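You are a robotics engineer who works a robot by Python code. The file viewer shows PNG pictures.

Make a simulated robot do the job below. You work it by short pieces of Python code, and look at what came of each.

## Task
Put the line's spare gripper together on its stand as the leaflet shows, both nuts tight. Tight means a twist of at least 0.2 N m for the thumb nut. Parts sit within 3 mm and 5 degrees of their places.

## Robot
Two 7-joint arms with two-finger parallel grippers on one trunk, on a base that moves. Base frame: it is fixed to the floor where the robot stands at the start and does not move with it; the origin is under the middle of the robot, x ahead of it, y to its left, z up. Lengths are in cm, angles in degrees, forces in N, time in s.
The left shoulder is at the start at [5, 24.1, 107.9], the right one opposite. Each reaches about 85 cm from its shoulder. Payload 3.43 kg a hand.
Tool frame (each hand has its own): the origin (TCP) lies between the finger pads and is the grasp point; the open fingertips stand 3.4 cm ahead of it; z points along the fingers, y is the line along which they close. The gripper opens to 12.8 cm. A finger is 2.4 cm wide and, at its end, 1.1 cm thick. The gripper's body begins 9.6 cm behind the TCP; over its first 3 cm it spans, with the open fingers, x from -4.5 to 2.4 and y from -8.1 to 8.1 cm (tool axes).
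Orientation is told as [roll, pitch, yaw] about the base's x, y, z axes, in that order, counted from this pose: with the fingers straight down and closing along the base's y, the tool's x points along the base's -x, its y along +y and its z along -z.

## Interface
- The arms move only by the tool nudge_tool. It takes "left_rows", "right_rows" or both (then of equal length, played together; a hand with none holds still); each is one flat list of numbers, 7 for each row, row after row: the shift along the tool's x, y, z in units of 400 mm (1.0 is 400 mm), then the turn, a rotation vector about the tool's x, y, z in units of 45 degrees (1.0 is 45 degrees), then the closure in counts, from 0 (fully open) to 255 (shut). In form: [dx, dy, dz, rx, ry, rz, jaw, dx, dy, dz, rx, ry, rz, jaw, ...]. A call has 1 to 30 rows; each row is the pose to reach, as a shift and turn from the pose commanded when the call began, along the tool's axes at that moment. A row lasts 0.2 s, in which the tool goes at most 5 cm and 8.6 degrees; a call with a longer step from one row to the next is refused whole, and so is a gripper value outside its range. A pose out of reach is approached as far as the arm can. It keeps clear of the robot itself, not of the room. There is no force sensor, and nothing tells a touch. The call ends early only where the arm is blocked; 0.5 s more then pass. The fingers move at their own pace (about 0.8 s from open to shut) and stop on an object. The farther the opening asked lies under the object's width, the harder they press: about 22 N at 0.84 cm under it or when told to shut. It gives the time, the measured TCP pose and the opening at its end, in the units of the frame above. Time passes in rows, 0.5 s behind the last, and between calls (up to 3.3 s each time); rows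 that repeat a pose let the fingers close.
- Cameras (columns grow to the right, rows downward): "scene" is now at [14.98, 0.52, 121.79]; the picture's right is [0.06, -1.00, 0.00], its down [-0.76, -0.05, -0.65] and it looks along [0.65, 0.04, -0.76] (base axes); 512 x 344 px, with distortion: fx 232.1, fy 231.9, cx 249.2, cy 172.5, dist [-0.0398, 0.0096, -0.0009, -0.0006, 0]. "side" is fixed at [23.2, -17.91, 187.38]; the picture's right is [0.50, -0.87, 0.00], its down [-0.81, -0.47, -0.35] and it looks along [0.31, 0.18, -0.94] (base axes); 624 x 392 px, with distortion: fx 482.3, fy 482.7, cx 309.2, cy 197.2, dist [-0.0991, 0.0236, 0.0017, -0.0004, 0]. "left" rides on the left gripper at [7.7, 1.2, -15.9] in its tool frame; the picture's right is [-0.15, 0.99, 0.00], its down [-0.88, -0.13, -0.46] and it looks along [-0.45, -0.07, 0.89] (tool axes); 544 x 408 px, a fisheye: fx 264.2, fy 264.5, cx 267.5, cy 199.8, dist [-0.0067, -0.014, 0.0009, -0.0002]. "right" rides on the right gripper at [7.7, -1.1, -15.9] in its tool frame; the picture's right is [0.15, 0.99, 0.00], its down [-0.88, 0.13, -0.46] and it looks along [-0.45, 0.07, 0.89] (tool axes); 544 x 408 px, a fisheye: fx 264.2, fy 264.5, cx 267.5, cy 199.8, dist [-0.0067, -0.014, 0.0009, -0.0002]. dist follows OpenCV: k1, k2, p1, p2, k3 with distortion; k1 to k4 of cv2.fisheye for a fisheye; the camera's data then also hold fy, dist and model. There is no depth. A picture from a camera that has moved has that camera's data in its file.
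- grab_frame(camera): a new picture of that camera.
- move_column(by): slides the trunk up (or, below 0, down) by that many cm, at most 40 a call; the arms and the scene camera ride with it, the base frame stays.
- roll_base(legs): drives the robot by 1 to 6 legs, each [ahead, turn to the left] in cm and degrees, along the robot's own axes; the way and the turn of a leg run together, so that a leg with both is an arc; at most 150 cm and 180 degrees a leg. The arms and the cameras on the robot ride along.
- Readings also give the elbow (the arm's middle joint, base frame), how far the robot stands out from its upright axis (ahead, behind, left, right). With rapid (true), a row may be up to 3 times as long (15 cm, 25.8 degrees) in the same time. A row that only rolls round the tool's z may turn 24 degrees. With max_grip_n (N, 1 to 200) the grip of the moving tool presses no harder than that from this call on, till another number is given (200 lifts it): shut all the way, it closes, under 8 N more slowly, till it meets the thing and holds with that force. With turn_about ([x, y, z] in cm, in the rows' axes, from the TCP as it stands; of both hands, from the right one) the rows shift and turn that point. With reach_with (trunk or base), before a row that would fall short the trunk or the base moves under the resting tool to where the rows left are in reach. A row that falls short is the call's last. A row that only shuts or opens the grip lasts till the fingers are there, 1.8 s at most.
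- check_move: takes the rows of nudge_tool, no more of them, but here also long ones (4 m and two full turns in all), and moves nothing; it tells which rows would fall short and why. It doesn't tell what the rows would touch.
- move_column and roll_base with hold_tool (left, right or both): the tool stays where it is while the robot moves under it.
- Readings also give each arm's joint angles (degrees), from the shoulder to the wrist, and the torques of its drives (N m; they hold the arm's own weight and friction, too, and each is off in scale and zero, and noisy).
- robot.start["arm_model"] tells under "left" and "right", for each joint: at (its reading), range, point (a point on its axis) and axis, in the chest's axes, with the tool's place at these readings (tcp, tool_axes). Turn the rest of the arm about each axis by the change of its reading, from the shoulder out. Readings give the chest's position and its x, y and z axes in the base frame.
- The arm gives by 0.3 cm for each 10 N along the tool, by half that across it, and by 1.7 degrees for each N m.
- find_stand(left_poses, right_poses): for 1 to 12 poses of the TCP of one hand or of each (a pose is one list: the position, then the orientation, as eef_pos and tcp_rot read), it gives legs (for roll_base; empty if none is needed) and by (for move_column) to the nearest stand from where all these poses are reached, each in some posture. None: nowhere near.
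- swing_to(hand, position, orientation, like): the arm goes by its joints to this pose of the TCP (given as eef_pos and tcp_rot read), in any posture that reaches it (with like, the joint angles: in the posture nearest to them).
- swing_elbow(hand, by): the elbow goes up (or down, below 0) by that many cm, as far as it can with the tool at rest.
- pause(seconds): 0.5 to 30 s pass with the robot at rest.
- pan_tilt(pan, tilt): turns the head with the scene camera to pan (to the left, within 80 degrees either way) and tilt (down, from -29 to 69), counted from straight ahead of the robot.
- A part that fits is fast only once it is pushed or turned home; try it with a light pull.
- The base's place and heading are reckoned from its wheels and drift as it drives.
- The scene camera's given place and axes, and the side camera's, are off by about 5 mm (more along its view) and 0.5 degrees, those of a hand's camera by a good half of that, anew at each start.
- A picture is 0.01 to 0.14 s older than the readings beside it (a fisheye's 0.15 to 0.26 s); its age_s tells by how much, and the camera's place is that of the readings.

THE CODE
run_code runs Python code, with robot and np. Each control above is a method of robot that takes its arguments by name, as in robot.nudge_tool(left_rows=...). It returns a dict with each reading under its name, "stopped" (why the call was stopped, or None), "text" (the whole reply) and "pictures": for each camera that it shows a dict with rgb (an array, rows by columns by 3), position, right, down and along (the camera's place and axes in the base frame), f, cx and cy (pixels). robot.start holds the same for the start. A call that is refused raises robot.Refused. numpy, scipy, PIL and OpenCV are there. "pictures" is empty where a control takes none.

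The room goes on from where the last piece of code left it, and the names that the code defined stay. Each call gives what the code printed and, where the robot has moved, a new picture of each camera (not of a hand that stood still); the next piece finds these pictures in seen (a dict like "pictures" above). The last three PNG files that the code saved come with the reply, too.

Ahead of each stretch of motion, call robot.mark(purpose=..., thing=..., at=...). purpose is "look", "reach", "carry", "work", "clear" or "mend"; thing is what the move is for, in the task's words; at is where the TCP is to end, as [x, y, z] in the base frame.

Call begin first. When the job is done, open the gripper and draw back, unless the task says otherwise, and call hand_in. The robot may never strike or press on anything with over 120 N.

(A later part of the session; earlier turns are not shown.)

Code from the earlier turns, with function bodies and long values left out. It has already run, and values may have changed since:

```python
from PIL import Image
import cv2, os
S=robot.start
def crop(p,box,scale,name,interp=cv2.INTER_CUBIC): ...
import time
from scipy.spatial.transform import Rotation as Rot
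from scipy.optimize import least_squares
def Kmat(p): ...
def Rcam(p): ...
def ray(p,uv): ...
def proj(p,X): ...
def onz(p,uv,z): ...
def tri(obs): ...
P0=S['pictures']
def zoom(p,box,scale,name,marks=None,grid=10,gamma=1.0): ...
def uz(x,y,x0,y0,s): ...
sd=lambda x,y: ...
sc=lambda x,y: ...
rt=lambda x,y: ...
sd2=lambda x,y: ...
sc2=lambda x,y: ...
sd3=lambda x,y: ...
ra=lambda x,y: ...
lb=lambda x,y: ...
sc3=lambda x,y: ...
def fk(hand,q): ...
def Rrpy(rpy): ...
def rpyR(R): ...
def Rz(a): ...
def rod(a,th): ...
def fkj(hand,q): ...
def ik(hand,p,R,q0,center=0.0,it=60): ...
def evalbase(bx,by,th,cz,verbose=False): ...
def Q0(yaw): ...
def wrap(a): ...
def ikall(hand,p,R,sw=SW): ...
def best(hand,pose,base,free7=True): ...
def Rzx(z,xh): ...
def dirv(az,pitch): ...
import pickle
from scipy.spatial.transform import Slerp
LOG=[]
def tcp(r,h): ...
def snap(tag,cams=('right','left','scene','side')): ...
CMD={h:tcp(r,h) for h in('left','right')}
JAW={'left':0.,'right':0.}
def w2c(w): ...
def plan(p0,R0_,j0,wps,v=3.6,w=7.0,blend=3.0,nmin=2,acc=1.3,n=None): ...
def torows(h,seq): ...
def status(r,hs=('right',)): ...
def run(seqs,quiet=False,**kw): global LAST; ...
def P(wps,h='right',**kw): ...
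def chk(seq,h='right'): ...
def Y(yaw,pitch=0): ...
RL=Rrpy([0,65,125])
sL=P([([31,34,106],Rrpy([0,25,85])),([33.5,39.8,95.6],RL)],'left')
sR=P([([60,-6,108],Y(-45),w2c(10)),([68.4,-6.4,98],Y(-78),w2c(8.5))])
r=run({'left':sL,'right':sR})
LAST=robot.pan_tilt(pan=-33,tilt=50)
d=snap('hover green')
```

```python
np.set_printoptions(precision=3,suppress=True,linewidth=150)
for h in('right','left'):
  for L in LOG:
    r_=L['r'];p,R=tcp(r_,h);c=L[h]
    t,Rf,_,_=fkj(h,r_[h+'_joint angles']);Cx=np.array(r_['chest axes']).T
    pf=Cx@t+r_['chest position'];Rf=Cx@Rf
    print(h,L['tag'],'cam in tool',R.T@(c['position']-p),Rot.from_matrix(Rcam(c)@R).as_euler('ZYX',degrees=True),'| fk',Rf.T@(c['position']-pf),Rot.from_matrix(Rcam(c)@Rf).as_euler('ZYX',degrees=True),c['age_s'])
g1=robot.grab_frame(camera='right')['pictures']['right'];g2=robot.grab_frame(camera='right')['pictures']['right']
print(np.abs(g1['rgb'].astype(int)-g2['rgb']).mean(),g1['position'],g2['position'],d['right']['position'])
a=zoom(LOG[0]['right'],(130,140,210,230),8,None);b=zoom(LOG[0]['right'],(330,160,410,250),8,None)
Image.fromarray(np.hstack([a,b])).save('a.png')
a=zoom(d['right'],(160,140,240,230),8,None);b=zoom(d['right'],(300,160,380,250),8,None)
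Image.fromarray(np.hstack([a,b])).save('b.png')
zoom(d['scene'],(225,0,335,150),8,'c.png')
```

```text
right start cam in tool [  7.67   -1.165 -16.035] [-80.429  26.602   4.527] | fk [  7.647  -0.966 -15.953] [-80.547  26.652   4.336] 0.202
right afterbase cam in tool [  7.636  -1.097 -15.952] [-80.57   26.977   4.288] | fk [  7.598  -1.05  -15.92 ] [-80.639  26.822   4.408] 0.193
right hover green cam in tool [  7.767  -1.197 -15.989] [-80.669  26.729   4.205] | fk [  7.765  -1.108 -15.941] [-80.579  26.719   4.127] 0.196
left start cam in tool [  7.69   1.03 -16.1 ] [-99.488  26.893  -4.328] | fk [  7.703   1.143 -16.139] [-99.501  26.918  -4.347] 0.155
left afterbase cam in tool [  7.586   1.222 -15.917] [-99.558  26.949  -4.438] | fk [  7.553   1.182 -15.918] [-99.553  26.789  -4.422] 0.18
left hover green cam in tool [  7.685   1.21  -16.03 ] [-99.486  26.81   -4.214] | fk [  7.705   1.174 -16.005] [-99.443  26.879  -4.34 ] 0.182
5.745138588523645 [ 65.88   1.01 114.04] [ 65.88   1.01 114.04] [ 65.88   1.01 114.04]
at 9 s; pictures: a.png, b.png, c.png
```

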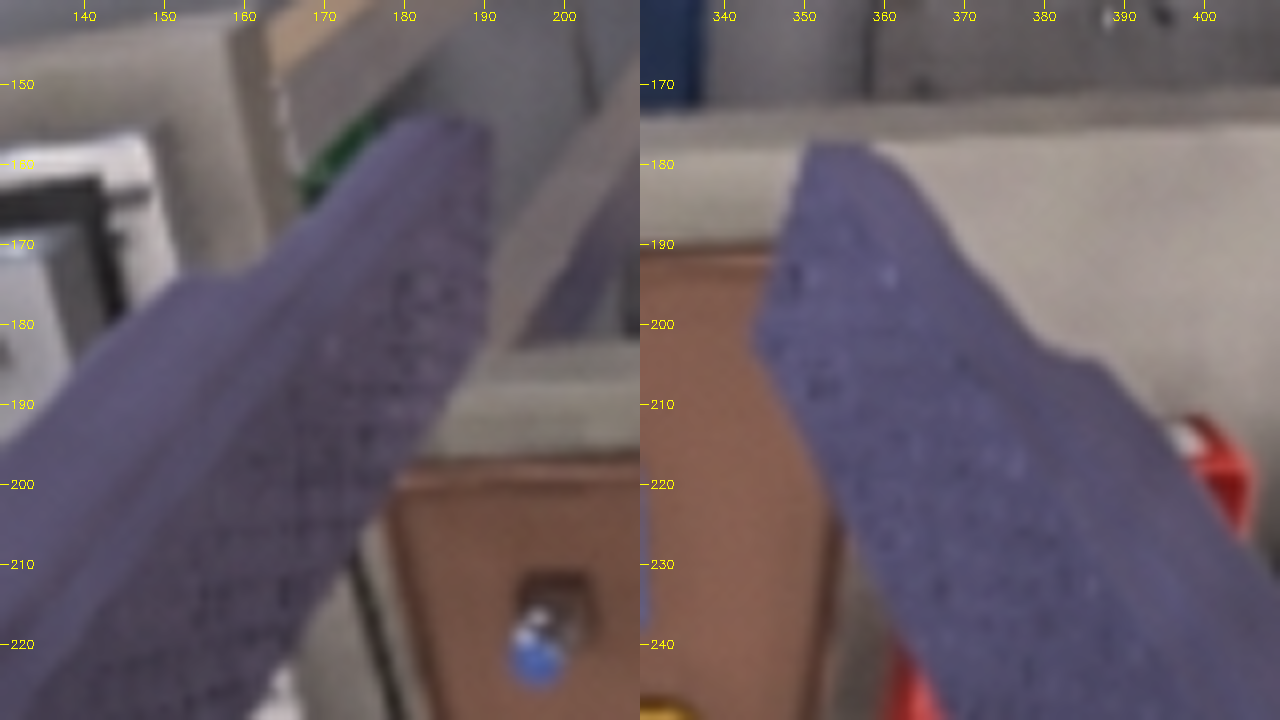

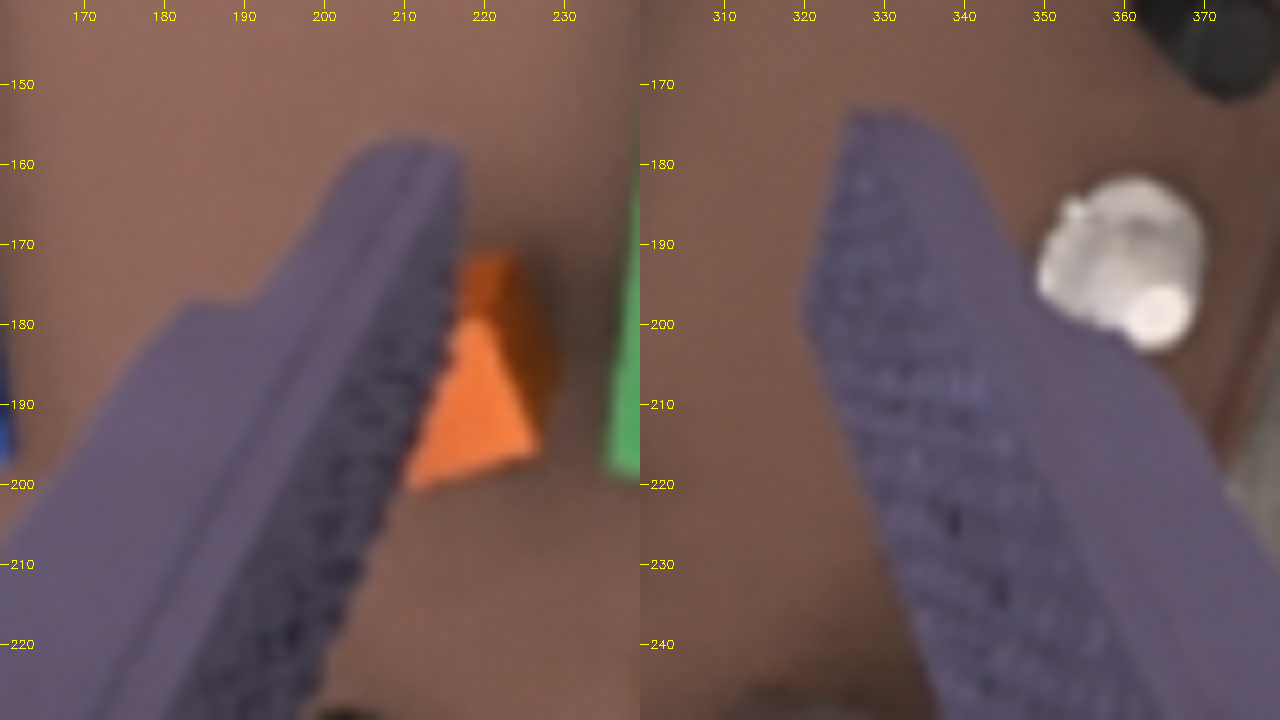

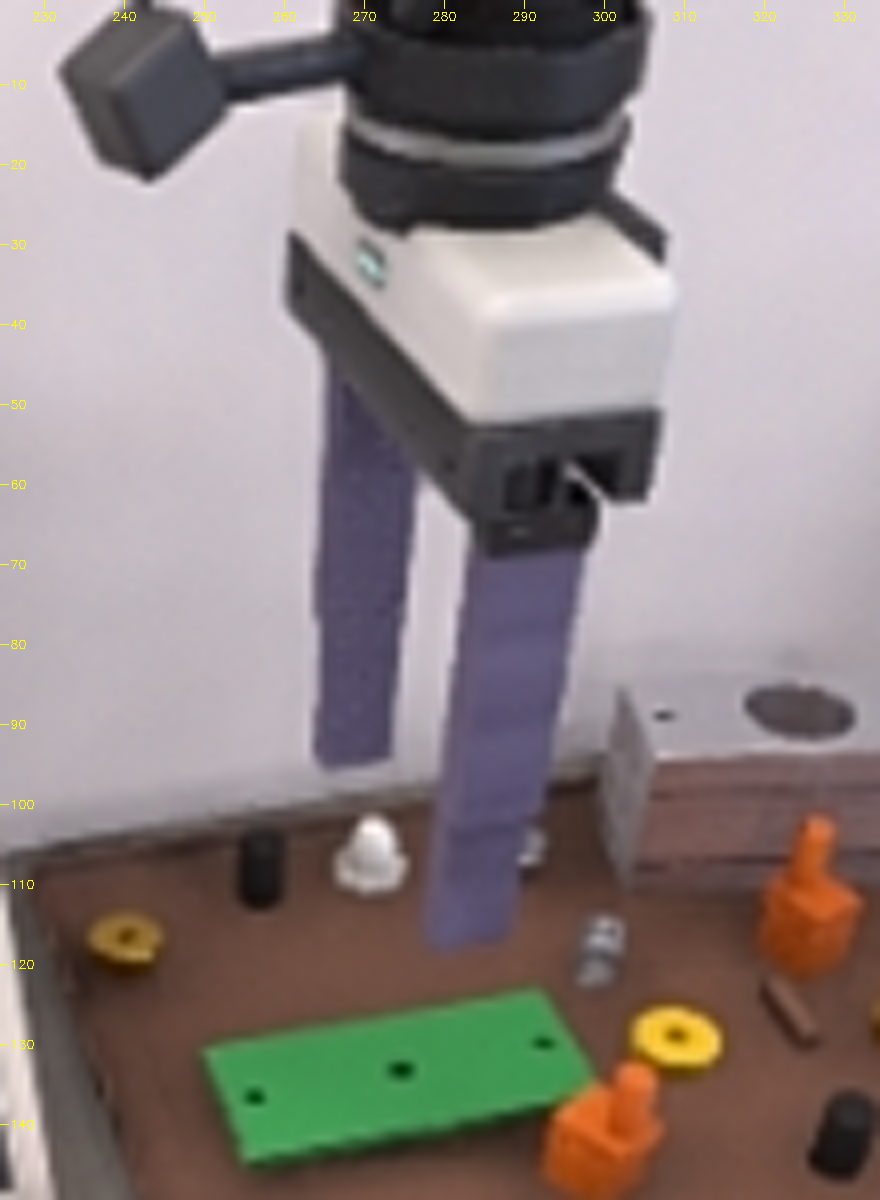

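```python
def snap(tag,cams=('right','left','scene','side'),n=6):
    d={'tag':tag,'r':{k:v for k,v in LAST.items() if k not in('pictures','text')},'cmd':(CMD['right'][0].copy(),CMD['right'][1].copy())}
    for c in cams:
        gs=[robot.grab_frame(camera=c)['pictures'][c] for i in range(n)]
        d[c]=dict(gs[-1]); d[c]['rgb']=np.round(np.mean([g['rgb'] for g in gs],0)).astype(np.uint8)
    LOG.append(d); pickle.dump(d,open('log%03d.pkl'%(len(LOG)-1),'wb')); print('log',len(LOG)-1,tag); return d
t0=time.time(); LOG.pop(); d=snap('hover green'); print(time.time()-t0)
from scipy.ndimage import map_coordinates, gaussian_filter
def holec(p,uv,rad):
    im=p['rgb'].astype(float).max(2)
    c=np.array(uv,float)
    for it in range(6):
        g=np.arange(-rad*1.0,rad*1.0+.01,0.25);X,Yy=np.meshgrid(g,g);m=X**2+Yy**2<=rad**2
        v=map_coordinates(im,[c[1]+Yy,c[0]+X],order=1)
        bg=np.median(v[m&(X**2+Yy**2>(rad*0.8)**2)]);lo=v[m].min()
        w=np.clip((bg-v)/(bg-lo+1e-6)-0.25,0,0.5)*m
        if w.sum()==0: return None,0
        c=c+[(w*X).sum()/w.sum(),(w*Yy).sum()/w.sum()]
    return c,bg-lo
H0={'greenL':[67.55,-1.27,85.3],'greenC':[68.62,-6.41,85.3],'greenR':[69.7,-11.5,85.3],'blueL':[50.7,-7.2,84.8],'blueR':[54.67,-16.81,84.6],'gold':[58.22,-3.78,85],'nut1':[76.45,2.51,85.4],'nut2':[70.41,-24.98,85.2],
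'yellow':list(onz(*sd(636,487),85)),'piston':[46.41,-15.02,85.54],'blackL':[59.1,-25.59,85.7],'blackR':[61.81,-35.64,85.69],'bodyL':[82.25,-18.2,90.15],'bodyR':[82.4,-28.6,90.15],
'portL':list(onz(*sc2(551,949),86.6)),'portR':list(onz(*sc2(667,947),86.6))}
views=[(i,c) for i in range(3) for c in('right','left','scene','side') if not(c=='side' and i==1)]
tiles=[]
for i,c in views:
    p=LOG[i][c];row=[]
    for k,X in H0.items():
        uv=proj(p,X)
        if 8<uv[0]<p['rgb'].shape[1]-9 and 8<uv[1]<p['rgb'].shape[0]-9:
            u0,v0=int(uv[0])-8,int(uv[1])-8
            t=zoom(p,(u0,v0,u0+17,v0+17),5,None,marks=[uv],grid=0)
        else: t=np.zeros((85,85,3),np.uint8)
        cv2.putText(t,f'{i}{c[:2]} {k}',(0,10),0,0.33,(255,255,0),1);row.append(t)
    tiles.append(np.hstack(row))
Image.fromarray(np.vstack(tiles)).save('a.png')
```

```text
log 2 hover green
7.7802207469940186
at 9 s; pictures: a.png
```

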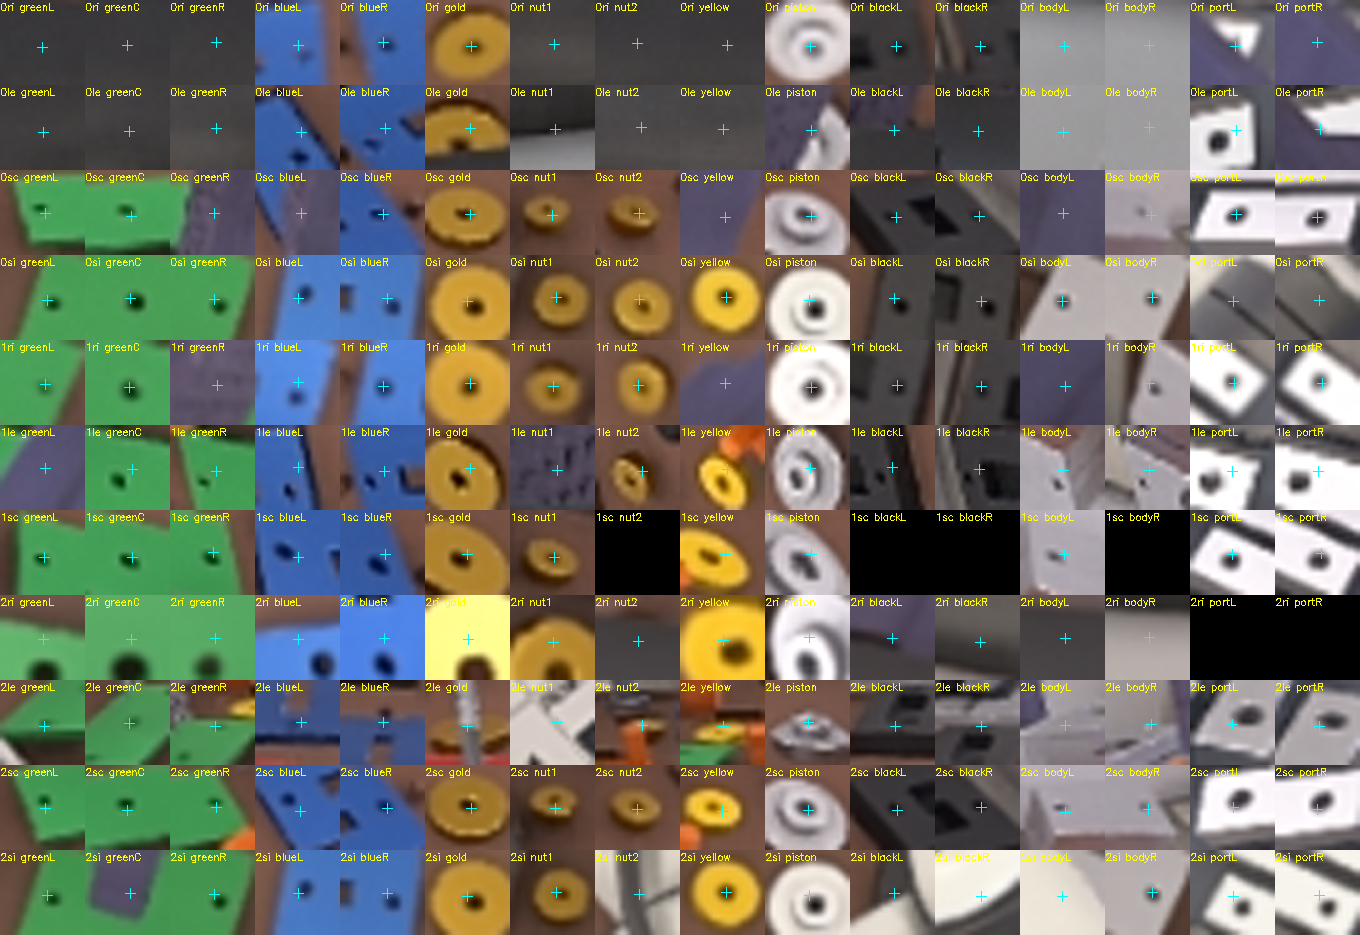

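```python
vis={(0,'right'):'blueL blueR gold piston blackL blackR',(0,'left'):'blueL blueR portL',(0,'scene'):'greenL greenC blueR gold nut1 nut2 piston blackL blackR portL portR',
(0,'side'):'greenL greenC greenR blueL blueR gold nut1 nut2 yellow piston blackL blackR bodyL bodyR',
(1,'right'):'greenC blueL blueR gold nut1 nut2 piston blackL portL portR',(1,'left'):'greenC greenR blueL blueR gold nut2 yellow piston bodyL bodyR portL portR',
(1,'scene'):'greenL greenC greenR blueL blueR gold nut1 yellow piston bodyL portL portR',(2,'right'):'greenL greenC greenR blueL blueR gold nut1 yellow piston',
(2,'left'):'greenC portL portR',(2,'scene'):'greenL greenC greenR blueL blueR gold nut1 nut2 yellow piston blackL bodyL portL portR',(2,'side'):'greenL greenR blueL blueR gold nut1 yellow piston bodyR portL portR'}
def findhole(p,uv,rng,rpx):
    im=p['rgb'].astype(float).max(2); s=max(rpx*0.6,0.8)
    dg=gaussian_filter(im,s*2)-gaussian_filter(im,s)
    u0,v0=int(round(uv[0]))-rng,int(round(uv[1]))-rng
    w=dg[v0:v0+2*rng+1,u0:u0+2*rng+1]; j=np.unravel_index(np.argmax(w),w.shape)
    return holec(p,(u0+j[1],v0+j[0]),rpx*1.25+1.3)
OBS=[]  # (log idx, cam, name, uv, sigma)
tiles=[]
for (i,c),names in vis.items():
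    p=LOG[i][c];row=[]
    for k,X in H0.items():
        t=np.zeros((85,85,3),np.uint8)
        if k in names.split():
            uv=proj(p,X); dist=np.linalg.norm(np.array(X)-p['position'])
            off={(2,'right'):(0.5,5.5),(0,'left'):(-2,3),(1,'left'):(-2,2),(2,'left'):(2,-1.5)}.get((i,c),(0,0))
            if k=='blueL': uv=proj(p,[51.3,-7.2,84.6]) 
            rng=4 if (i,c)==(2,'right') else 2
            if k=='blueL' or k=='yellow': rng+=1
            cc,con=findhole(p,uv+off,rng,0.33*p['f']/dist)
            OBS.append((i,c,k,cc,0.25))
            u0,v0=int(cc[0])-8,int(cc[1])-8
            t=zoom(p,(u0,v0,u0+17,v0+17),5,None,marks=[cc],grid=0)
        cv2.putText(t,f'{i}{c[:2]} {k}',(0,10),0,0.33,(255,255,0),1);row.append(t)
    tiles.append(np.hstack(row))
Image.fromarray(np.vstack(tiles)).save('a.png')
R2={'rodL':[44.04,27.7,96.8],'rodR':[44.9,17.3,96.8],'rodC':[44.4,22.4,92.3]}
tiles=[]
for i,c in [(0,'scene'),(0,'side'),(1,'right'),(1,'left'),(1,'scene'),(2,'left'),(2,'scene'),(2,'side')]:
    p=LOG[i][c];row=[]
    for k,X in R2.items():
        uv=proj(p,X);u0,v0=int(uv[0])-10,int(uv[1])-10
        t=zoom(p,(u0,v0,u0+21,v0+21),8,None,marks=[uv],grid=5);cv2.putText(t,f'{i}{c[:2]} {k}',(30,160),0,0.4,(255,255,0),1);row.append(t)
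    tiles.append(np.vstack(row))
Image.fromarray(np.hstack(tiles)).save('b.png')
for i in (0,2):
    p=LOG[i]['right'];pp,R=tcp(LOG[i]['r'],'right');w=LOG[i]['r']['right_gripper_width']
    print([proj(p,pp+R@[sx*1.2,sy*w/2,3.4]) for sy in(-1,1) for sx in(1,-1)])
```

```text
[array([188.254, 151.426]), array([187.281, 179.334]), array([346.889, 173.789]), array([339.471, 199.828])]
[array([216.302, 155.636]), array([214.274, 183.693]), array([323.521, 170.556]), array([316.953, 197.318])]
at 9 s; pictures: a.png, b.png
```

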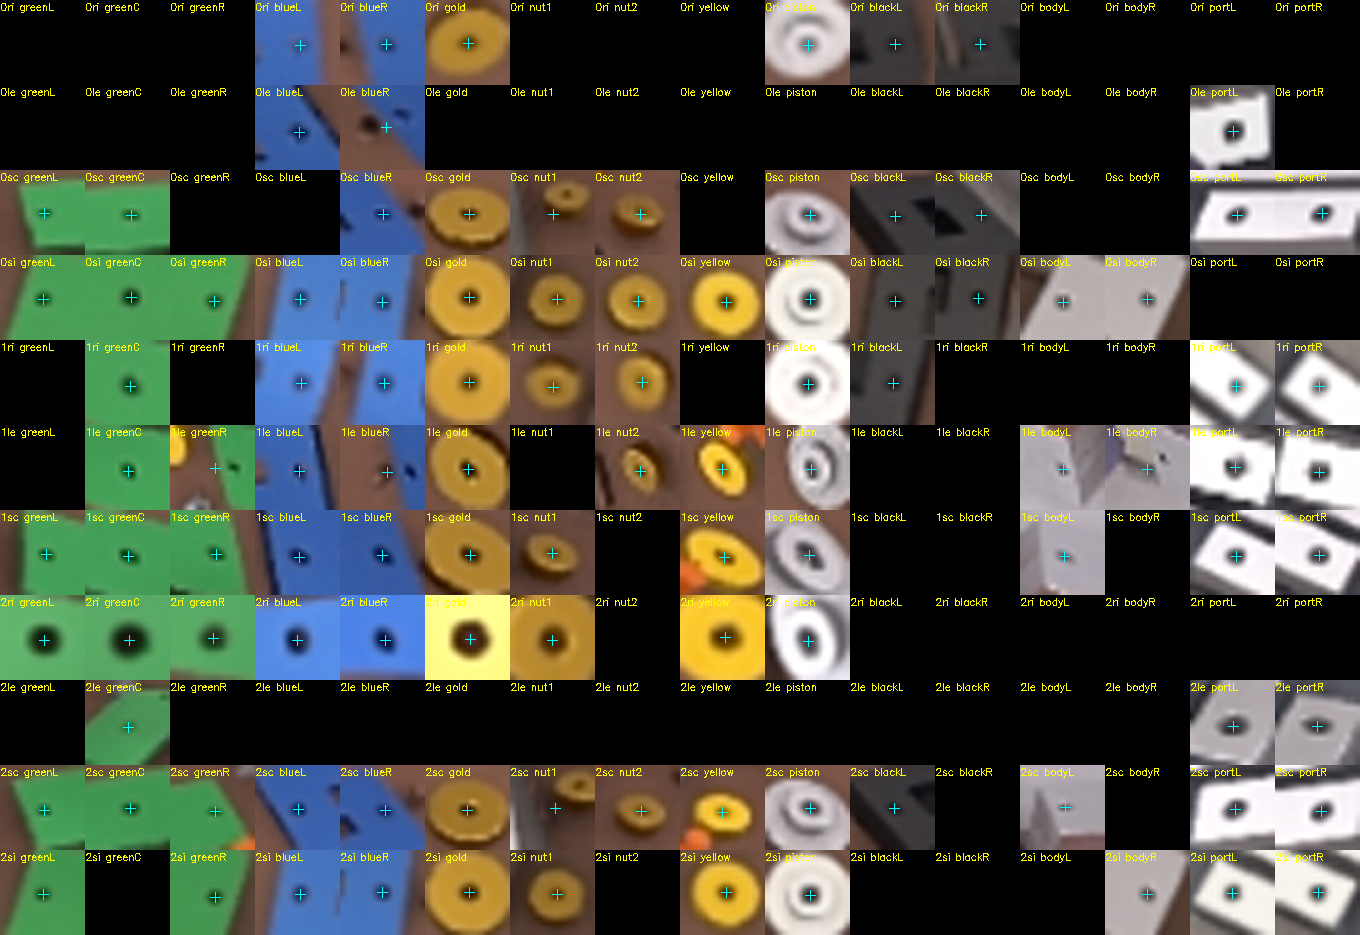

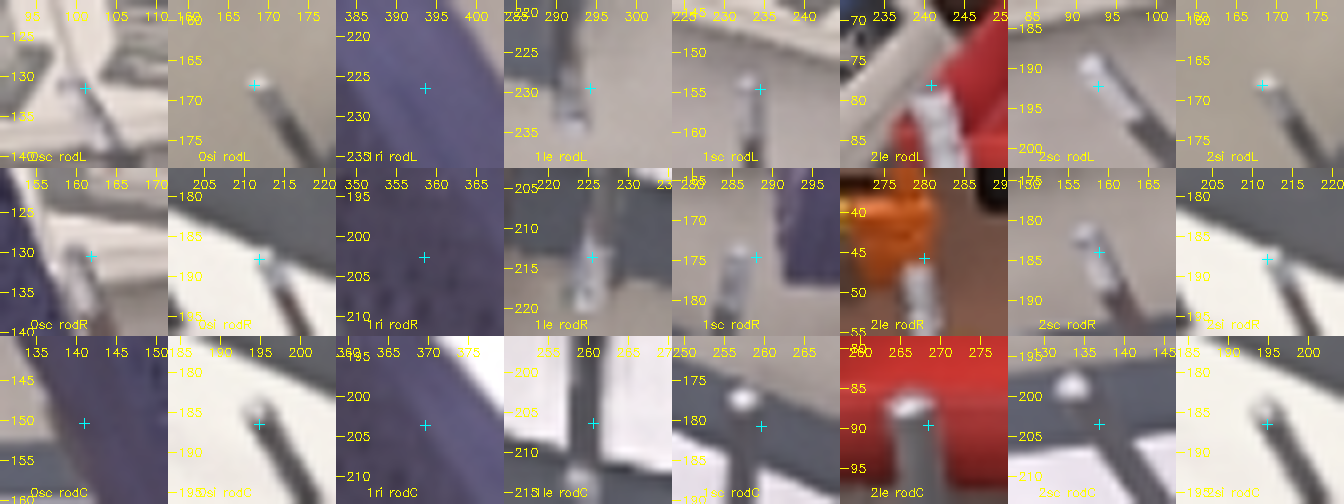

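```python
bad={(0,'left','blueR'),(0,'scene','nut1'),(1,'left','greenR'),(1,'left','blueR'),(2,'scene','nut1'),(1,'left','bodyR')}
OBS=[o for o in OBS if o[:3] not in bad]
for (i,c),dd in {(0,'side'):{'rodL':(169.2,167.7),'rodR':(213,187.3),'rodC':(194.6,184.5)},(1,'left'):{'rodL':(291.8,233.3),'rodR':(225,218.5)},
 (1,'scene'):{'rodL':(232.8,153.6),'rodR':(285.8,174.2),'rodC':(257.4,177.3)},(2,'left'):{'rodL':(240.7,79.3),'rodR':(278.9,47.3),'rodC':(266.2,87)},
 (2,'scene'):{'rodL':(91.8,189.6),'rodR':(157.2,182),'rodC':(133.6,198.7)}}.items():
    for k,uv in dd.items(): OBS.append((i,c,k,np.array(uv),0.4))
# fingertip corners (cam, opening, sx, sy, uv)
FOBS=[('right',12.8,1,-1,(190.6,155.5)),('right',12.8,-1,-1,(190.3,182)),('right',12.8,1,1,(350.6,177)),('right',12.8,-1,1,(343.7,202)),
('right',8.5,1,-1,(217.8,158.3)),('right',8.5,1,1,(325.3,173)),('right',8.5,-1,1,(319.7,198.5)),
('left',12.8,1,-1,uz(175,628,150,40,4.5)),('left',12.8,-1,-1,uz(208,740,150,40,4.5)),('left',12.8,1,1,uz(900,523,150,40,4.5)),('left',12.8,-1,1,uz(901,638,150,40,4.5))]
def nomHE(h):
    ts=[];Rs=[]
    for L in LOG:
        if h in L:
            p,R=tcp(L['r'],h);c=L[h];ts.append(R.T@(c['position']-p));Rs.append(Rcam(c)@R)
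    return np.mean(ts,0),Rot.from_matrix(Rs).mean().as_matrix()
NOM={h:nomHE(h) for h in('left','right')}
print(NOM)
def mk(p,pos,Rc):
    q=dict(p);q['position']=pos;q['right'],q['down'],q['along']=Rc;return q
def rv(v): return Rot.from_rotvec(np.radians(v)).as_matrix()
def toolprior(L,h):
    p,R=tcp(L['r'],h);c=L[h];tn,Rn=NOM[h]
    R2_=Rcam(c).T@Rn; 
    t,Rf,_,_=fkj(h,L['r'][h+'_joint angles']);Cx=np.array(L['r']['chest axes']).T
    Rm=Rot.from_matrix([R,R2_,R2_,Cx@Rf]).mean().as_matrix()
    p2=c['position']-Rm@tn
    return (p+p2)/2,Rm
CAL={'right':np.zeros(6),'left':np.zeros(6),'scene':np.zeros(6),'side':np.zeros(6),'odo':np.zeros(3),'fhw':np.array([1.1])}
VC={}
def HE(h,cal=None):
    cal=cal or CAL; tn,Rn=NOM[h]; return tn+cal[h][:3],rv(cal[h][3:])@Rn
def toolpose(i,h='right',vc=None):
    L=LOG[i]; vc=VC if vc is None else vc
    if ('tp',h) not in L: L[('tp',h)]=toolprior(L,h)
    p,R=L[('tp',h)]; e=vc.get((i,h))
    if e is not None: p=p+e[:3];R=rv(e[3:])@R
    return p,R
def cam(i,c,cal=None,vc=None):
    if i<0: i+=len(LOG)
    cal=cal or CAL; vc=VC if vc is None else vc; p=LOG[i][c]
    if c in('left','right'):
        tp,tR=toolpose(i,c,vc);t,Rh=HE(c,cal);pos=tp+tR@t;Rc=Rh@tR.T
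    else:
        Rc=Rcam(p);pos=p['position']+Rc.T@cal[c][:3];Rc=rv(cal[c][3:])@Rc
        e=vc.get((i,c))
        if e is not None and c!='side': pos=pos+e[:3];Rc=Rc@rv(e[3:]).T
    if i==0 and c!='side':
        o=cal['odo'];Ro=Rz(o[2]);pos=Ro@pos+[o[0],o[1],0];Rc=Rc@Ro.T
    return mk(p,pos,Rc)
def toolcam(h,p,cal=None):
    t,Rh=HE(h,cal);return mk(p,t,Rh)
PTS={k:np.array(v,float) for k,v in {**H0,**R2}.items()}
def BA(verbose=True,sp=0.04,sr=0.06):
    names=sorted({o[2] for o in OBS}); vs=sorted({(o[0],o[1]) for o in OBS if o[1]!='side'})
    ck=list(CAL.keys())
    x0=np.concatenate([CAL[k] for k in ck]+[PTS[n] for n in names]+[VC.get(v,np.zeros(6)) for v in vs])
    def un(x):
        j=0;cal={}
        for k in ck: cal[k]=x[j:j+len(CAL[k])];j+=len(CAL[k])
        pts={n:x[j+3*a:j+3*a+3] for a,n in enumerate(names)};j+=3*len(names)
        return cal,pts,{v:x[j+6*a:j+6*a+6] for a,v in enumerate(vs)}
    grp={}
    for o in OBS: grp.setdefault((o[0],o[1]),[]).append(o)
    def f(x,det=False):
        cal,pts,vc=un(x);res=[];D=[]
        for (i,c),os_ in grp.items():
            e=proj(cam(i,c,cal,vc),np.array([pts[o[2]] for o in os_]))-np.array([o[3] for o in os_])
            res.append((e/np.array([o[4] for o in os_])[:,None]).ravel())
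            if det: D.append(((i,c),{o[2]:ee.round(1).tolist() for o,ee in zip(os_,e)}))
        for h,w,sx,sy,uv in FOBS:
            e=proj(toolcam(h,LOG[0][h],cal),[sx*cal['fhw'][0],sy*w/2,3.4])-uv;res.append(e/0.5)
            if det: D.append((h,w,sx,sy,e.round(1)))
        for h in('left','right'): res.append(cal[h]/[.3,.3,.3,.35,.35,.35])
        res+= [cal['scene']/[.5,.5,.8,.5,.5,.5],cal['side']/[.6,.6,1,.7,.7,.7],cal['odo']/[.3,.3,.4],(cal['fhw']-1.15)/0.1]
        for v in vs: res.append(vc[v]/[sp,sp,sp,sr,sr,sr])
        return D if det else np.concatenate(res)
    s=least_squares(f,x0,loss='soft_l1',f_scale=1.5,x_scale=0.1,max_nfev=30)
    cal,pts,vc=un(s.x);CAL.update(cal);PTS.update(pts);VC.update(vc)
    sd_=np.sqrt(np.diag(np.linalg.inv(s.jac.T@s.jac)));scal,spts,_=un(sd_)
    print('cost',s.cost,'n',len(s.fun))
    for k in ck: print(k,cal[k],'+-',scal[k])
    for n in names: print(n,pts[n],'+-',spts[n])
    if verbose:
        for q in f(s.x,True): print(q)
        for v in vs: print(v,vc[v])
t0=time.time();BA();print(time.time()-t0)
```

```text
{'left': (array([  7.654,   1.154, -16.016]), array([[-0.147,  0.989, -0.   ],
       [-0.88 , -0.131, -0.457],
       [-0.452, -0.067,  0.889]])), 'right': (array([  7.691,  -1.153, -15.992]), array([[ 0.146,  0.989, -0.001],
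       [-0.881,  0.13 , -0.455],
       [-0.45 ,  0.068,  0.89 ]]))}
cost 33.33875660613823 n 330
right [ 0.155 -0.11   0.183 -0.081  0.402 -0.257] +- [0.041 0.042 0.048 0.086 0.086 0.078]
left [ 0.265 -0.267  0.428 -0.13  -0.241 -0.304] +- [0.047 0.042 0.059 0.085 0.083 0.084]
scene [ 0.723 -0.213  0.106  0.373 -0.069  0.055] +- [0.094 0.099 0.071 0.117 0.101 0.086]
side [-0.215  0.073  0.542 -0.066 -0.257 -0.292] +- [0.368 0.354 0.131 0.188 0.193 0.08 ]
odo [ 0.098  0.158 -0.229] +- [0.056 0.091 0.083]
fhw [1.132] +- [0.015]
blackL [ 58.968 -26.095  85.661] +- [0.077 0.064 0.122]
blackR [ 61.544 -36.107  85.754] +- [0.108 0.086 0.149]
blueL [51.241 -7.488 84.645] +- [0.042 0.04  0.074]
blueR [ 54.529 -17.328  84.641] +- [0.047 0.047 0.082]
bodyL [ 82.234 -18.5    90.082] +- [0.114 0.079 0.125]
bodyR [ 85.564 -29.53   84.689] +- [5288857.796 1006431.502 8663717.088]
gold [58.355 -4.352 84.787] +- [0.042 0.04  0.077]
greenC [68.541 -6.978 85.432] +- [0.05  0.048 0.086]
greenL [67.603 -1.881 85.423] +- [0.05  0.044 0.094]
greenR [ 69.495 -12.089  85.449] +- [0.053 0.055 0.099]
nut1 [76.612  1.882 85.406] +- [0.083 0.05  0.143]
nut2 [ 70.122 -25.451  85.255] +- [0.099 0.079 0.143]
piston [ 46.289 -15.485  85.708] +- [0.046 0.044 0.078]
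portL [39.703 23.974 86.543] +- [0.044 0.041 0.066]
portR [40.072 19.627 86.524] +- [0.043 0.041 0.068]
rodC [44.947 22.233 92.82 ] +- [0.06  0.055 0.076]
rodL [44.516 27.34  96.677] +- [0.056 0.05  0.068]
rodR [45.374 17.046 96.595] +- [0.058 0.052 0.077]
yellow [ 70.278 -17.036  84.839] +- [0.056 0.061 0.098]
((0, 'right'), {'blueL': [-0.4, 0.1], 'blueR': [0.1, -0.1], 'gold': [0.1, 0.1], 'piston': [0.2, -0.1], 'blackL': [0.1, -0.0], 'blackR': [-0.1, 0.1]})
((0, 'left'), {'blueL': [0.1, -0.1], 'portL': [-0.1, 0.1]})
((0, 'scene'), {'greenL': [0.1, 0.1], 'greenC': [-0.0, 0.3], 'blueR': [-0.0, -0.0], 'gold': [0.1, 0.1], 'nut2': [-0.1, -0.6], 'piston': [0.1, 0.1], 'blackL': [0.1, 0.1], 'blackR': [-0.1, -0.0], 'portL': [0.0, -0.1], 'portR': [-0.1, -0.1]})
((0, 'side'), {'greenL': [0.0, 0.0], 'greenC': [-0.1, 0.1], 'greenR': [-0.0, 0.0], 'blueL': [-0.0, -0.0], 'blueR': [0.0, 0.0], 'gold': [-0.0, 0.0], 'nut1': [0.0, 0.0], 'nut2': [0.1, 0.1], 'yellow': [-0.0, 0.1], 'piston': [0.0, -0.1], 'blackL': [0.1, -0.1], 'blackR': [-0.0, 0.2], 'bodyL': [-0.0, -0.1], 'bodyR': [0.0, 0.0], 'rodL': [-0.1, 0.4], 'rodR': [-0.3, 0.3], 'rodC': [-0.0, 0.2]})
((1, 'right'), {'greenC': [0.1, 0.1], 'blueL': [-0.0, 0.1], 'blueR': [0.0, 0.0], 'gold': [-0.1, -0.1], 'nut1': [-0.0, 0.0], 'nut2': [0.0, -0.0], 'piston': [-0.2, -0.1], 'blackL': [0.0, -0.0], 'portL': [0.0, 0.0], 'portR': [-0.1, 0.1]})
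((1, 'left'), {'greenC': [0.1, 0.3], 'blueL': [0.0, -0.0], 'gold': [0.1, 0.1], 'nut2': [0.2, -0.1], 'yellow': [0.1, -0.0], 'piston': [-0.3, -0.0], 'bodyL': [-0.1, -0.0], 'portL': [0.0, -0.3], 'portR': [-0.2, -0.3], 'rodL': [0.4, 1.0], 'rodR': [-0.8, 0.3]})
((1, 'scene'), {'greenL': [0.0, -0.1], 'greenC': [0.1, -0.0], 'greenR': [0.0, -0.0], 'blueL': [0.0, -0.1], 'blueR': [0.1, -0.1], 'gold': [-0.1, 0.0], 'nut1': [0.0, -0.0], 'yellow': [-0.1, -0.1], 'piston': [-0.1, 0.1], 'bodyL': [-0.0, 0.1], 'portL': [0.1, -0.1], 'portR': [0.0, -0.0], 'rodL': [0.3, 0.5], 'rodR': [-0.1, 0.1], 'rodC': [0.2, 0.1]})
((2, 'right'), {'greenL': [-0.0, -0.1], 'greenC': [-0.0, 0.1], 'greenR': [0.0, 0.1], 'blueL': [-0.1, -0.0], 'blueR': [0.0, -0.0], 'gold': [0.0, -0.0], 'nut1': [0.0, -0.0], 'yellow': [0.0, 0.1], 'piston': [0.0, -0.1]})
((2, 'left'), {'greenC': [0.0, 0.0], 'portL': [0.1, 0.1], 'portR': [0.1, 0.1], 'rodL': [-0.1, -0.1], 'rodR': [-0.0, 0.2], 'rodC': [-0.1, -0.0]})
((2, 'scene'), {'greenL': [-0.1, 0.0], 'greenC': [0.0, 0.0], 'greenR': [0.1, 0.2], 'blueL': [0.0, 0.1], 'blueR': [-0.1, 0.0], 'gold': [0.1, -0.1], 'nut2': [0.0, 0.1], 'yellow': [0.1, 0.1], 'piston': [-0.1, -0.2], 'blackL': [0.1, -0.0], 'bodyL': [-0.1, -0.1], 'portL': [-0.1, -0.1], 'portR': [-0.1, 0.0], 'rodL': [0.1, 0.2], 'rodR': [-0.2, -0.0], 'rodC': [-0.2, 0.0]})
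((2, 'side'), {'greenL': [0.1, -0.0], 'greenR': [-0.1, -0.1], 'blueL': [-0.1, -0.0], 'blueR': [0.0, 0.0], 'gold': [-0.0, 0.0], 'nut1': [0.0, 0.1], 'yellow': [-0.0, -0.1], 'piston': [0.1, -0.1], 'bodyR': [-0.0, -0.0], 'portL': [-0.0, -0.1], 'portR': [0.0, -0.2]})
('right', 12.8, 1, -1, array([0.5, 0.1]))
('right', 12.8, -1, -1, array([ 0.1, -0. ]))
('right', 12.8, 1, 1, array([-0.1,  0. ]))
('right', 12.8, -1, 1, array([-0.2, -0.3]))
('right', 8.5, 1, -1, array([0. , 0.2]))
('right', 8.5, 1, 1, array([0.2, 0.1]))
('right', 8.5, -1, 1, array([-0.4, -0.1]))
('left', 12.8, 1, -1, array([ 0.1, -0.4]))
('left', 12.8, -1, -1, array([ 0. , -0.5]))
('left', 12.8, 1, 1, array([-0.3, -0.2]))
('left', 12.8, -1, 1, array([0.3, 0.7]))
(0, 'left') [ 0.002 -0.004 -0.011 -0.002  0.007 -0.009]
(0, 'right') [-0.003  0.012  0.001  0.009 -0.003  0.012]
(0, 'scene') [ 0.003 -0.004  0.004  0.002  0.    -0.01 ]
(1, 'left') [-0.    -0.023  0.014 -0.011  0.015  0.025]
(1, 'right') [ 0.005 -0.015  0.001 -0.015 -0.004 -0.008]
(1, 'scene') [ 0.027 -0.017 -0.005 -0.029 -0.057 -0.008]
(2, 'left') [-0.012  0.016 -0.026  0.025  0.016 -0.005]
(2, 'right') [-0.008  0.004  0.019 -0.001 -0.003 -0.016]
(2, 'scene') [-0.011  0.034  0.002  0.058  0.029  0.018]
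2.772664785385132
at 9 s; pictures: none, as the robot has not moved
```

```python
OBS=[o for o in OBS if o[2]!='bodyR']
def circ(c,r,a0=0,a1=360,n=36):
    a=np.radians(np.linspace(a0,a1,n,endpoint=(a1-a0)<360)); return np.array(c,float)+np.c_[np.cos(a),np.sin(a),0*a]*r, np.c_[-np.sin(a),np.cos(a),0*a]
def seg(a,b,n=12,m=0.08):
    a=np.array(a,float);b=np.array(b,float);t=np.linspace(m,1-m,n)[:,None];return a+(b-a)*t,np.tile((b-a)/np.linalg.norm(b-a),(n,1))
def rectc(c,ang,wd,ln):
    # ang: heading of the short axis; corners: (-,+),(+,+),(+,-),(-,-)  => front-left, back-left, back-right, front-right
    R=Rz(ang);return [np.array(c,float)+R@[sx*wd/2,sy*ln/2,0] for sx,sy in((-1,1),(1,1),(1,-1),(-1,-1))]
def rect(c,ang,wd,ln,sides='LBRF',n=14):
    k=rectc(c,ang,wd,ln);return [seg(k[i],k[(i+1)%4],n if i%2 else max(n//2,4)) for i in range(4) if 'LBRF'[i] in sides]
def cyl(p,a,b,r,n=12,sides=(1,-1),r2=None):
    a=np.array(a,float);b=np.array(b,float);ax=(b-a)/np.linalg.norm(b-a);v=p['position']-a;v-=ax*(v@ax);D=np.linalg.norm(v);v/=D
    s=np.cross(ax,v);o=[];k=min(r/D,0.99);r2=r if r2 is None else r2
    for sg in sides:
        e=sg*s*np.sqrt(1-k*k)+v*k;o.append(seg(a+e*r,b+e*r2,n,0.0))
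    return o
def arc(p,c,r,near=True,half=80,n=20):
    v=p['position']-np.array(c);a=np.degrees(np.arctan2(v[1],v[0]))+(0 if near else 180);return circ(c,r,a-half,a+half,n)
def fingermask(i,c,grow=1):
    p=cam(i,c);m=np.zeros(p['rgb'].shape[:2],np.uint8)
    if i<0:i+=len(LOG)
    tp,tR=toolpose(i,'right');w=LOG[i]['r']['right_gripper_width']
    bx=[]
    for sy in(-1,1):
        bx.append([(x,sy*(w/2+y),z) for x in(-1.17,1.17) for y,z in((0,3.4),(0.8,3.4),(1.1,2.8),(0,0),(1.1,0))])
        for z0 in np.arange(0,-9.6,-2.4): bx.append([(x,sy*(w/2+y),z) for x in(-1.2,1.2) for y in(0,1.7) for z in(z0,z0-2.4)])
    for b in bx:
        uv=proj(p,tp+np.array(b)@tR.T)
        if np.abs(uv).max()<3000: cv2.fillConvexPoly(m,cv2.convexHull(np.round(uv*8).astype(np.int32)),1,shift=3)
    if c=='right': cv2.fillPoly(m,[np.array([(0,230),(100,240),(220,263),(330,275),(544,277),(544,408),(0,408)])],1)
    return cv2.dilate(m,np.ones((2*grow+1,2*grow+1),np.uint8))
def efit(model,x0,vws,search=(3,2,1.5),prior=None,out=None,mask=True,scale=None,ming=5,names=None,pad=10,gamma=1.0,quiet=False,wts=None):
    """model(x,p,key)->list of (pts,tan); prior: sigma per param"""
    x=np.array(x0,float);xi=x.copy();cs={v:cam(*v) for v in vws};ims={v:cs[v]['rgb'].astype(float) for v in vws}
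    ms={v:fingermask(*v) if mask else np.zeros(ims[v].shape[:2]) for v in vws}
    def allp(x,v):
        cv=model(x,cs[v],v);return np.vstack([c[0] for c in cv]),np.vstack([c[1] for c in cv])
    sg=np.full(len(x),10.) if prior is None else np.array(prior,float)
    for sr in search:
        ob={}
        for v in vws:
            p=cs[v];X,T=allp(x,v);uv=proj(p,X);t=proj(p,X+T*0.01)-uv;t/=np.linalg.norm(t,axis=1)[:,None]+1e-12;nn=np.c_[-t[:,1],t[:,0]]
            s=np.arange(-sr-1,sr+1.01,0.125);pr=0
            for dt in(-0.6,0,0.6):
                q=uv[:,None]+nn[:,None]*s[None,:,None]+t[:,None]*dt
                pr=pr+np.stack([map_coordinates(ims[v][...,k],[q[...,1],q[...,0]],order=1,mode='nearest') for k in range(3)],-1)/3
            g=np.linalg.norm(gaussian_filter(pr,(0,3.5,0),order=(0,1,0),mode='nearest'),axis=2)*8
            gw=g*np.exp(-0.5*(s/(sr*1.2))**2);gw[:,np.abs(s)>sr]=0
            pk=np.zeros_like(g,bool);pk[:,1:-1]=(g[:,1:-1]>=g[:,:-2])&(g[:,1:-1]>g[:,2:]);gw=gw*pk
            j=np.clip(gw.argmax(1),1,len(s)-2);ii=np.arange(len(j));a,b,c_=g[ii,j-1],g[ii,j],g[ii,j+1]
            so=s[j]+0.125*0.5*(a-c_)/np.minimum(a-2*b+c_,-1e-9)
            o=uv+nn*so[:,None];H,W=ms[v].shape;oi=np.round(uv).astype(int)
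            ok=(gw.max(1)>0)&(b>ming)&(oi[:,0]>2)&(oi[:,0]<W-3)&(oi[:,1]>2)&(oi[:,1]<H-3)
            ok&=ms[v][np.clip(oi[:,1],0,H-1),np.clip(oi[:,0],0,W-1)]==0
            ob[v]=(o,nn,ok,np.clip(b/20,0.3,1)*(wts or {}).get(v,1))
        def f(x):
            rs=[]
            for v in vws:
                o,nn,ok,w=ob[v];e=((proj(cs[v],allp(x,v)[0])-o)*nn).sum(1);rs.append((e*w/0.3)[ok])
            return np.concatenate(rs+[(x-xi)/sg])
        s_=least_squares(f,x,loss='cauchy',f_scale=1.2,x_scale=0.1);x=s_.x
    sd_=np.sqrt(np.diag(np.linalg.pinv(s_.jac.T@s_.jac)))
    if not quiet: print(names or '',x,'+-',sd_,'rms px %.2f n %d'%(np.median(np.abs(s_.fun))*0.3*1.48,len(s_.fun)))
    if out:
        tl=[]
        for v in vws:
            p=cs[v];uv=proj(p,allp(x,v)[0]);lo=np.floor(uv.min(0)-pad).astype(int).clip(0);hi=np.ceil(uv.max(0)+pad).astype(int)
            sc_=scale or int(np.clip(min(1400/len(vws)/(hi[0]-lo[0]),900/(hi[1]-lo[1])),2,14))
            c=zoom(p,(*lo,*hi),sc_,None,grid=0,gamma=gamma);o,nn,ok,w=ob[v]
            for a,b,k in zip(uv,o,ok):
                cv2.circle(c,tuple(int(round(z)) for z in (a-lo+.5)*sc_-.5),1,(0,255,255),-1)
                if k: cv2.circle(c,tuple(int(round(z)) for z in (b-lo+.5)*sc_-.5),1,(255,0,0),-1)
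            tl.append(c)
        hcat(tl,out)
    return x
def hcat(tl,out):
    H=max(t.shape[0] for t in tl);Image.fromarray(np.hstack([np.pad(t,((0,H-t.shape[0]),(0,4),(0,0))) for t in tl])).save(out)
def m_green(x,p,v): return rect([x[0],x[1],85.43],x[2],x[3],x[4])+[circ([x[0],x[1],85.43],x[5],n=12)]+[circ(np.array([x[0],x[1],85.43])+Rz(x[2])@[0,s*x[7],0],x[6],n=12) for s in(1,-1)]
G=efit(m_green,[68.54,-6.98,10.5,5.6,12.4,.4,.33,5.2],[(2,'right')],out='a.png')
def m_stand(x,p,v):
    c=np.array([x[0],x[1],x[2]]);R=Rz(x[3])
    return rect(c,x[3],x[4],x[5])+rect(c+R@[x[6],0,x[7]],x[3],x[8],x[9],n=8)
ST=efit(m_stand,[44.95,22.2,86.5,4.9,6,12.4,-5.07,0,2.2,7.2],[(1,'left'),(2,'left'),(2,'scene'),(2,'side')],out='b.png')
def m_rods(x,p,v):
    c=np.array([x[0],x[1],0]);R=Rz(x[2]);o=[]
    for s in(1,-1): o+=cyl(p,c+R@[0,s*x[3],87],c+R@[0,s*x[3],94.5],x[4],n=16)
    return o+cyl(p,c+[0,0,87],c+[0,0,92.3],x[5])
RD=efit(m_rods,[44.95,22.2,4.9,5.2,.25,.3],[(1,'left'),(2,'left'),(2,'scene'),(1,'scene')],search=(1.5,1),out='c.png')
```

```text
[68.554 -6.991 10.487  5.597 12.394  0.393  0.314  5.194] +- [0.006 0.008 0.091 0.015 0.025 0.013 0.008 0.011] rms px 0.12 n 86
 [44.94  22.209 86.149  4.677  5.994 12.75  -5.071  0.39   2.223  7.186] +- [0.011 0.009 0.016 0.094 0.015 0.021 0.017 0.026 0.018 0.027] rms px 0.15 n 270
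 [44.947 22.195  4.831  5.172  0.28   0.373] +- [0.006 0.005 0.087 0.006 0.005 0.007] rms px 0.22 n 328
at 9 s; pictures: a.png, b.png, c.png
```

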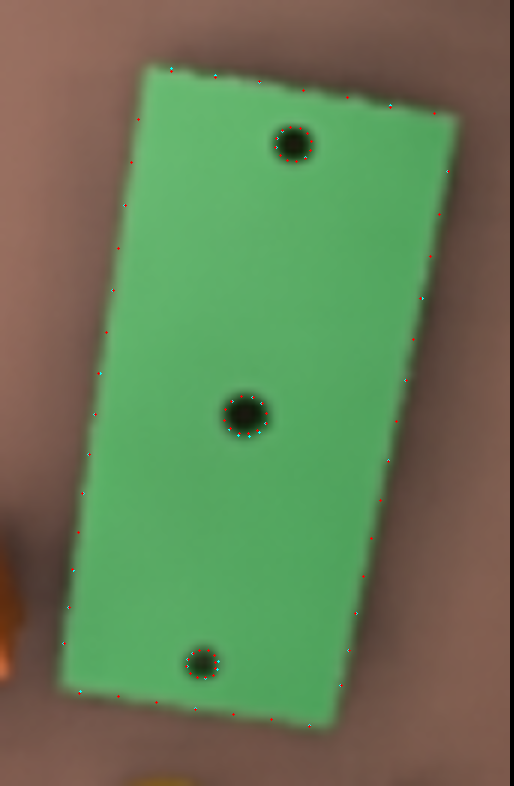

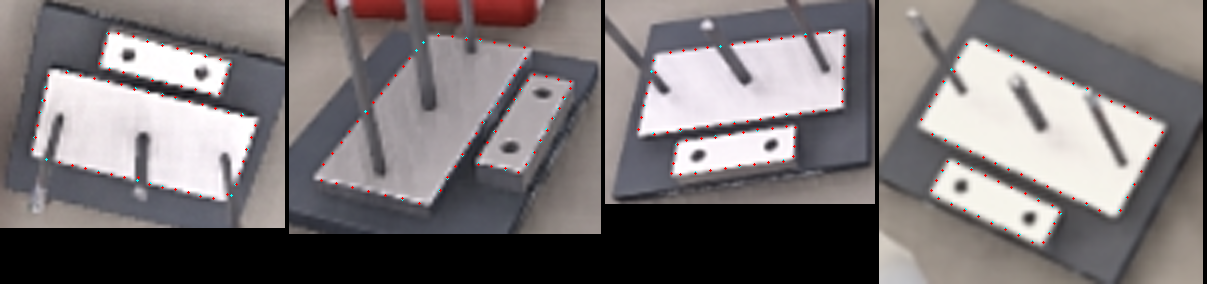

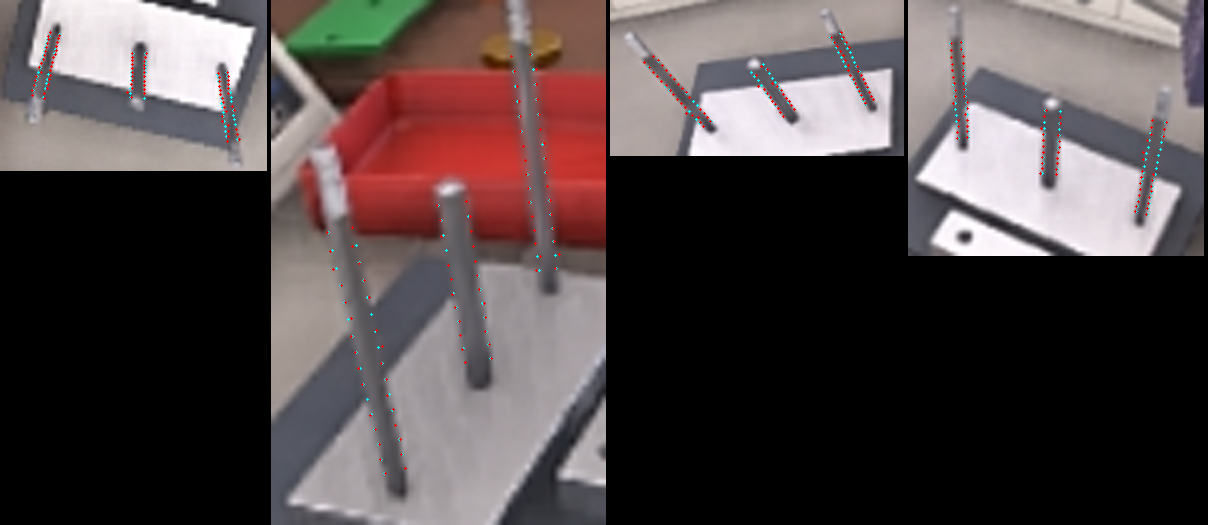

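```python
def sync(k=1.0,i=-1):
    if i<0:i+=len(LOG)
    p,R=toolpose(i);c,Rc=CMD['right']
    CMD['right']=(c+k*(p-c),rv(k*np.degrees(Rot.from_matrix(R@Rc.T).as_rotvec()))@Rc)
def rep(i=-1):
    if i<0:i+=len(LOG)
    p,R=toolpose(i);c,Rc=LOG[i]['cmd'];print('tool',p,rpyR(R),'minus cmd',p-c,np.degrees(Rot.from_matrix(R@Rc.T).as_rotvec()))
def hold(j=None,n=1,h='right'): return [(CMD[h][0],CMD[h][1],JAW[h] if j is None else j)]*n
def then(seq,j=None,n=1): return seq+[(seq[-1][0],seq[-1][1],seq[-1][2] if j is None else j)]*n
sync()
g=np.array([G[0],G[1],88.38]);Rg=Y(G[2]-90)
robot.mark(purpose="reach",thing="green plate (step 2)",at=list(g))
s=P([(g+[0,0,4],Rg,w2c(7.2)),(g,Rg)],v=2.5,acc=0.8,blend=2)
r=run({'right':s});d=snap('at green');rep()
G2=efit(m_green,G,[(3,'right')],out='a.png')
zoom(d['scene'],(235,80,335,160),10,'b.png')
```

```text
right t=10.6 pos [68.39 -7.28 88.42] rot [-0.1, -0.1, -79.7] w 7.18 err [-0.164 -0.289  0.04 ] [-0.116  0.08  -0.187] 
   q [-52.2, 135.9, 27.7, 88.1, -58.5, 61.1, -51.0] tq [10.63, 4.15, 4.87, -2.35, -0.06, -0.05, 0.05] elb [49.94, -26.31, 125.6] chestz 112.94  
log 3 at green
tool [68.437 -7.225 88.367] [ -0.176  -0.142 -79.736] minus cmd [-0.118 -0.235 -0.013] [-0.172  0.147 -0.223]
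 [68.539 -6.975 10.526  5.471 12.147  0.425  0.326  5.089] +- [0.004 0.006 0.065 0.012 0.02  0.007 0.006 0.009] rms px 0.11 n 86
at 11 s; pictures: scene, right, side, a.png, b.png
```

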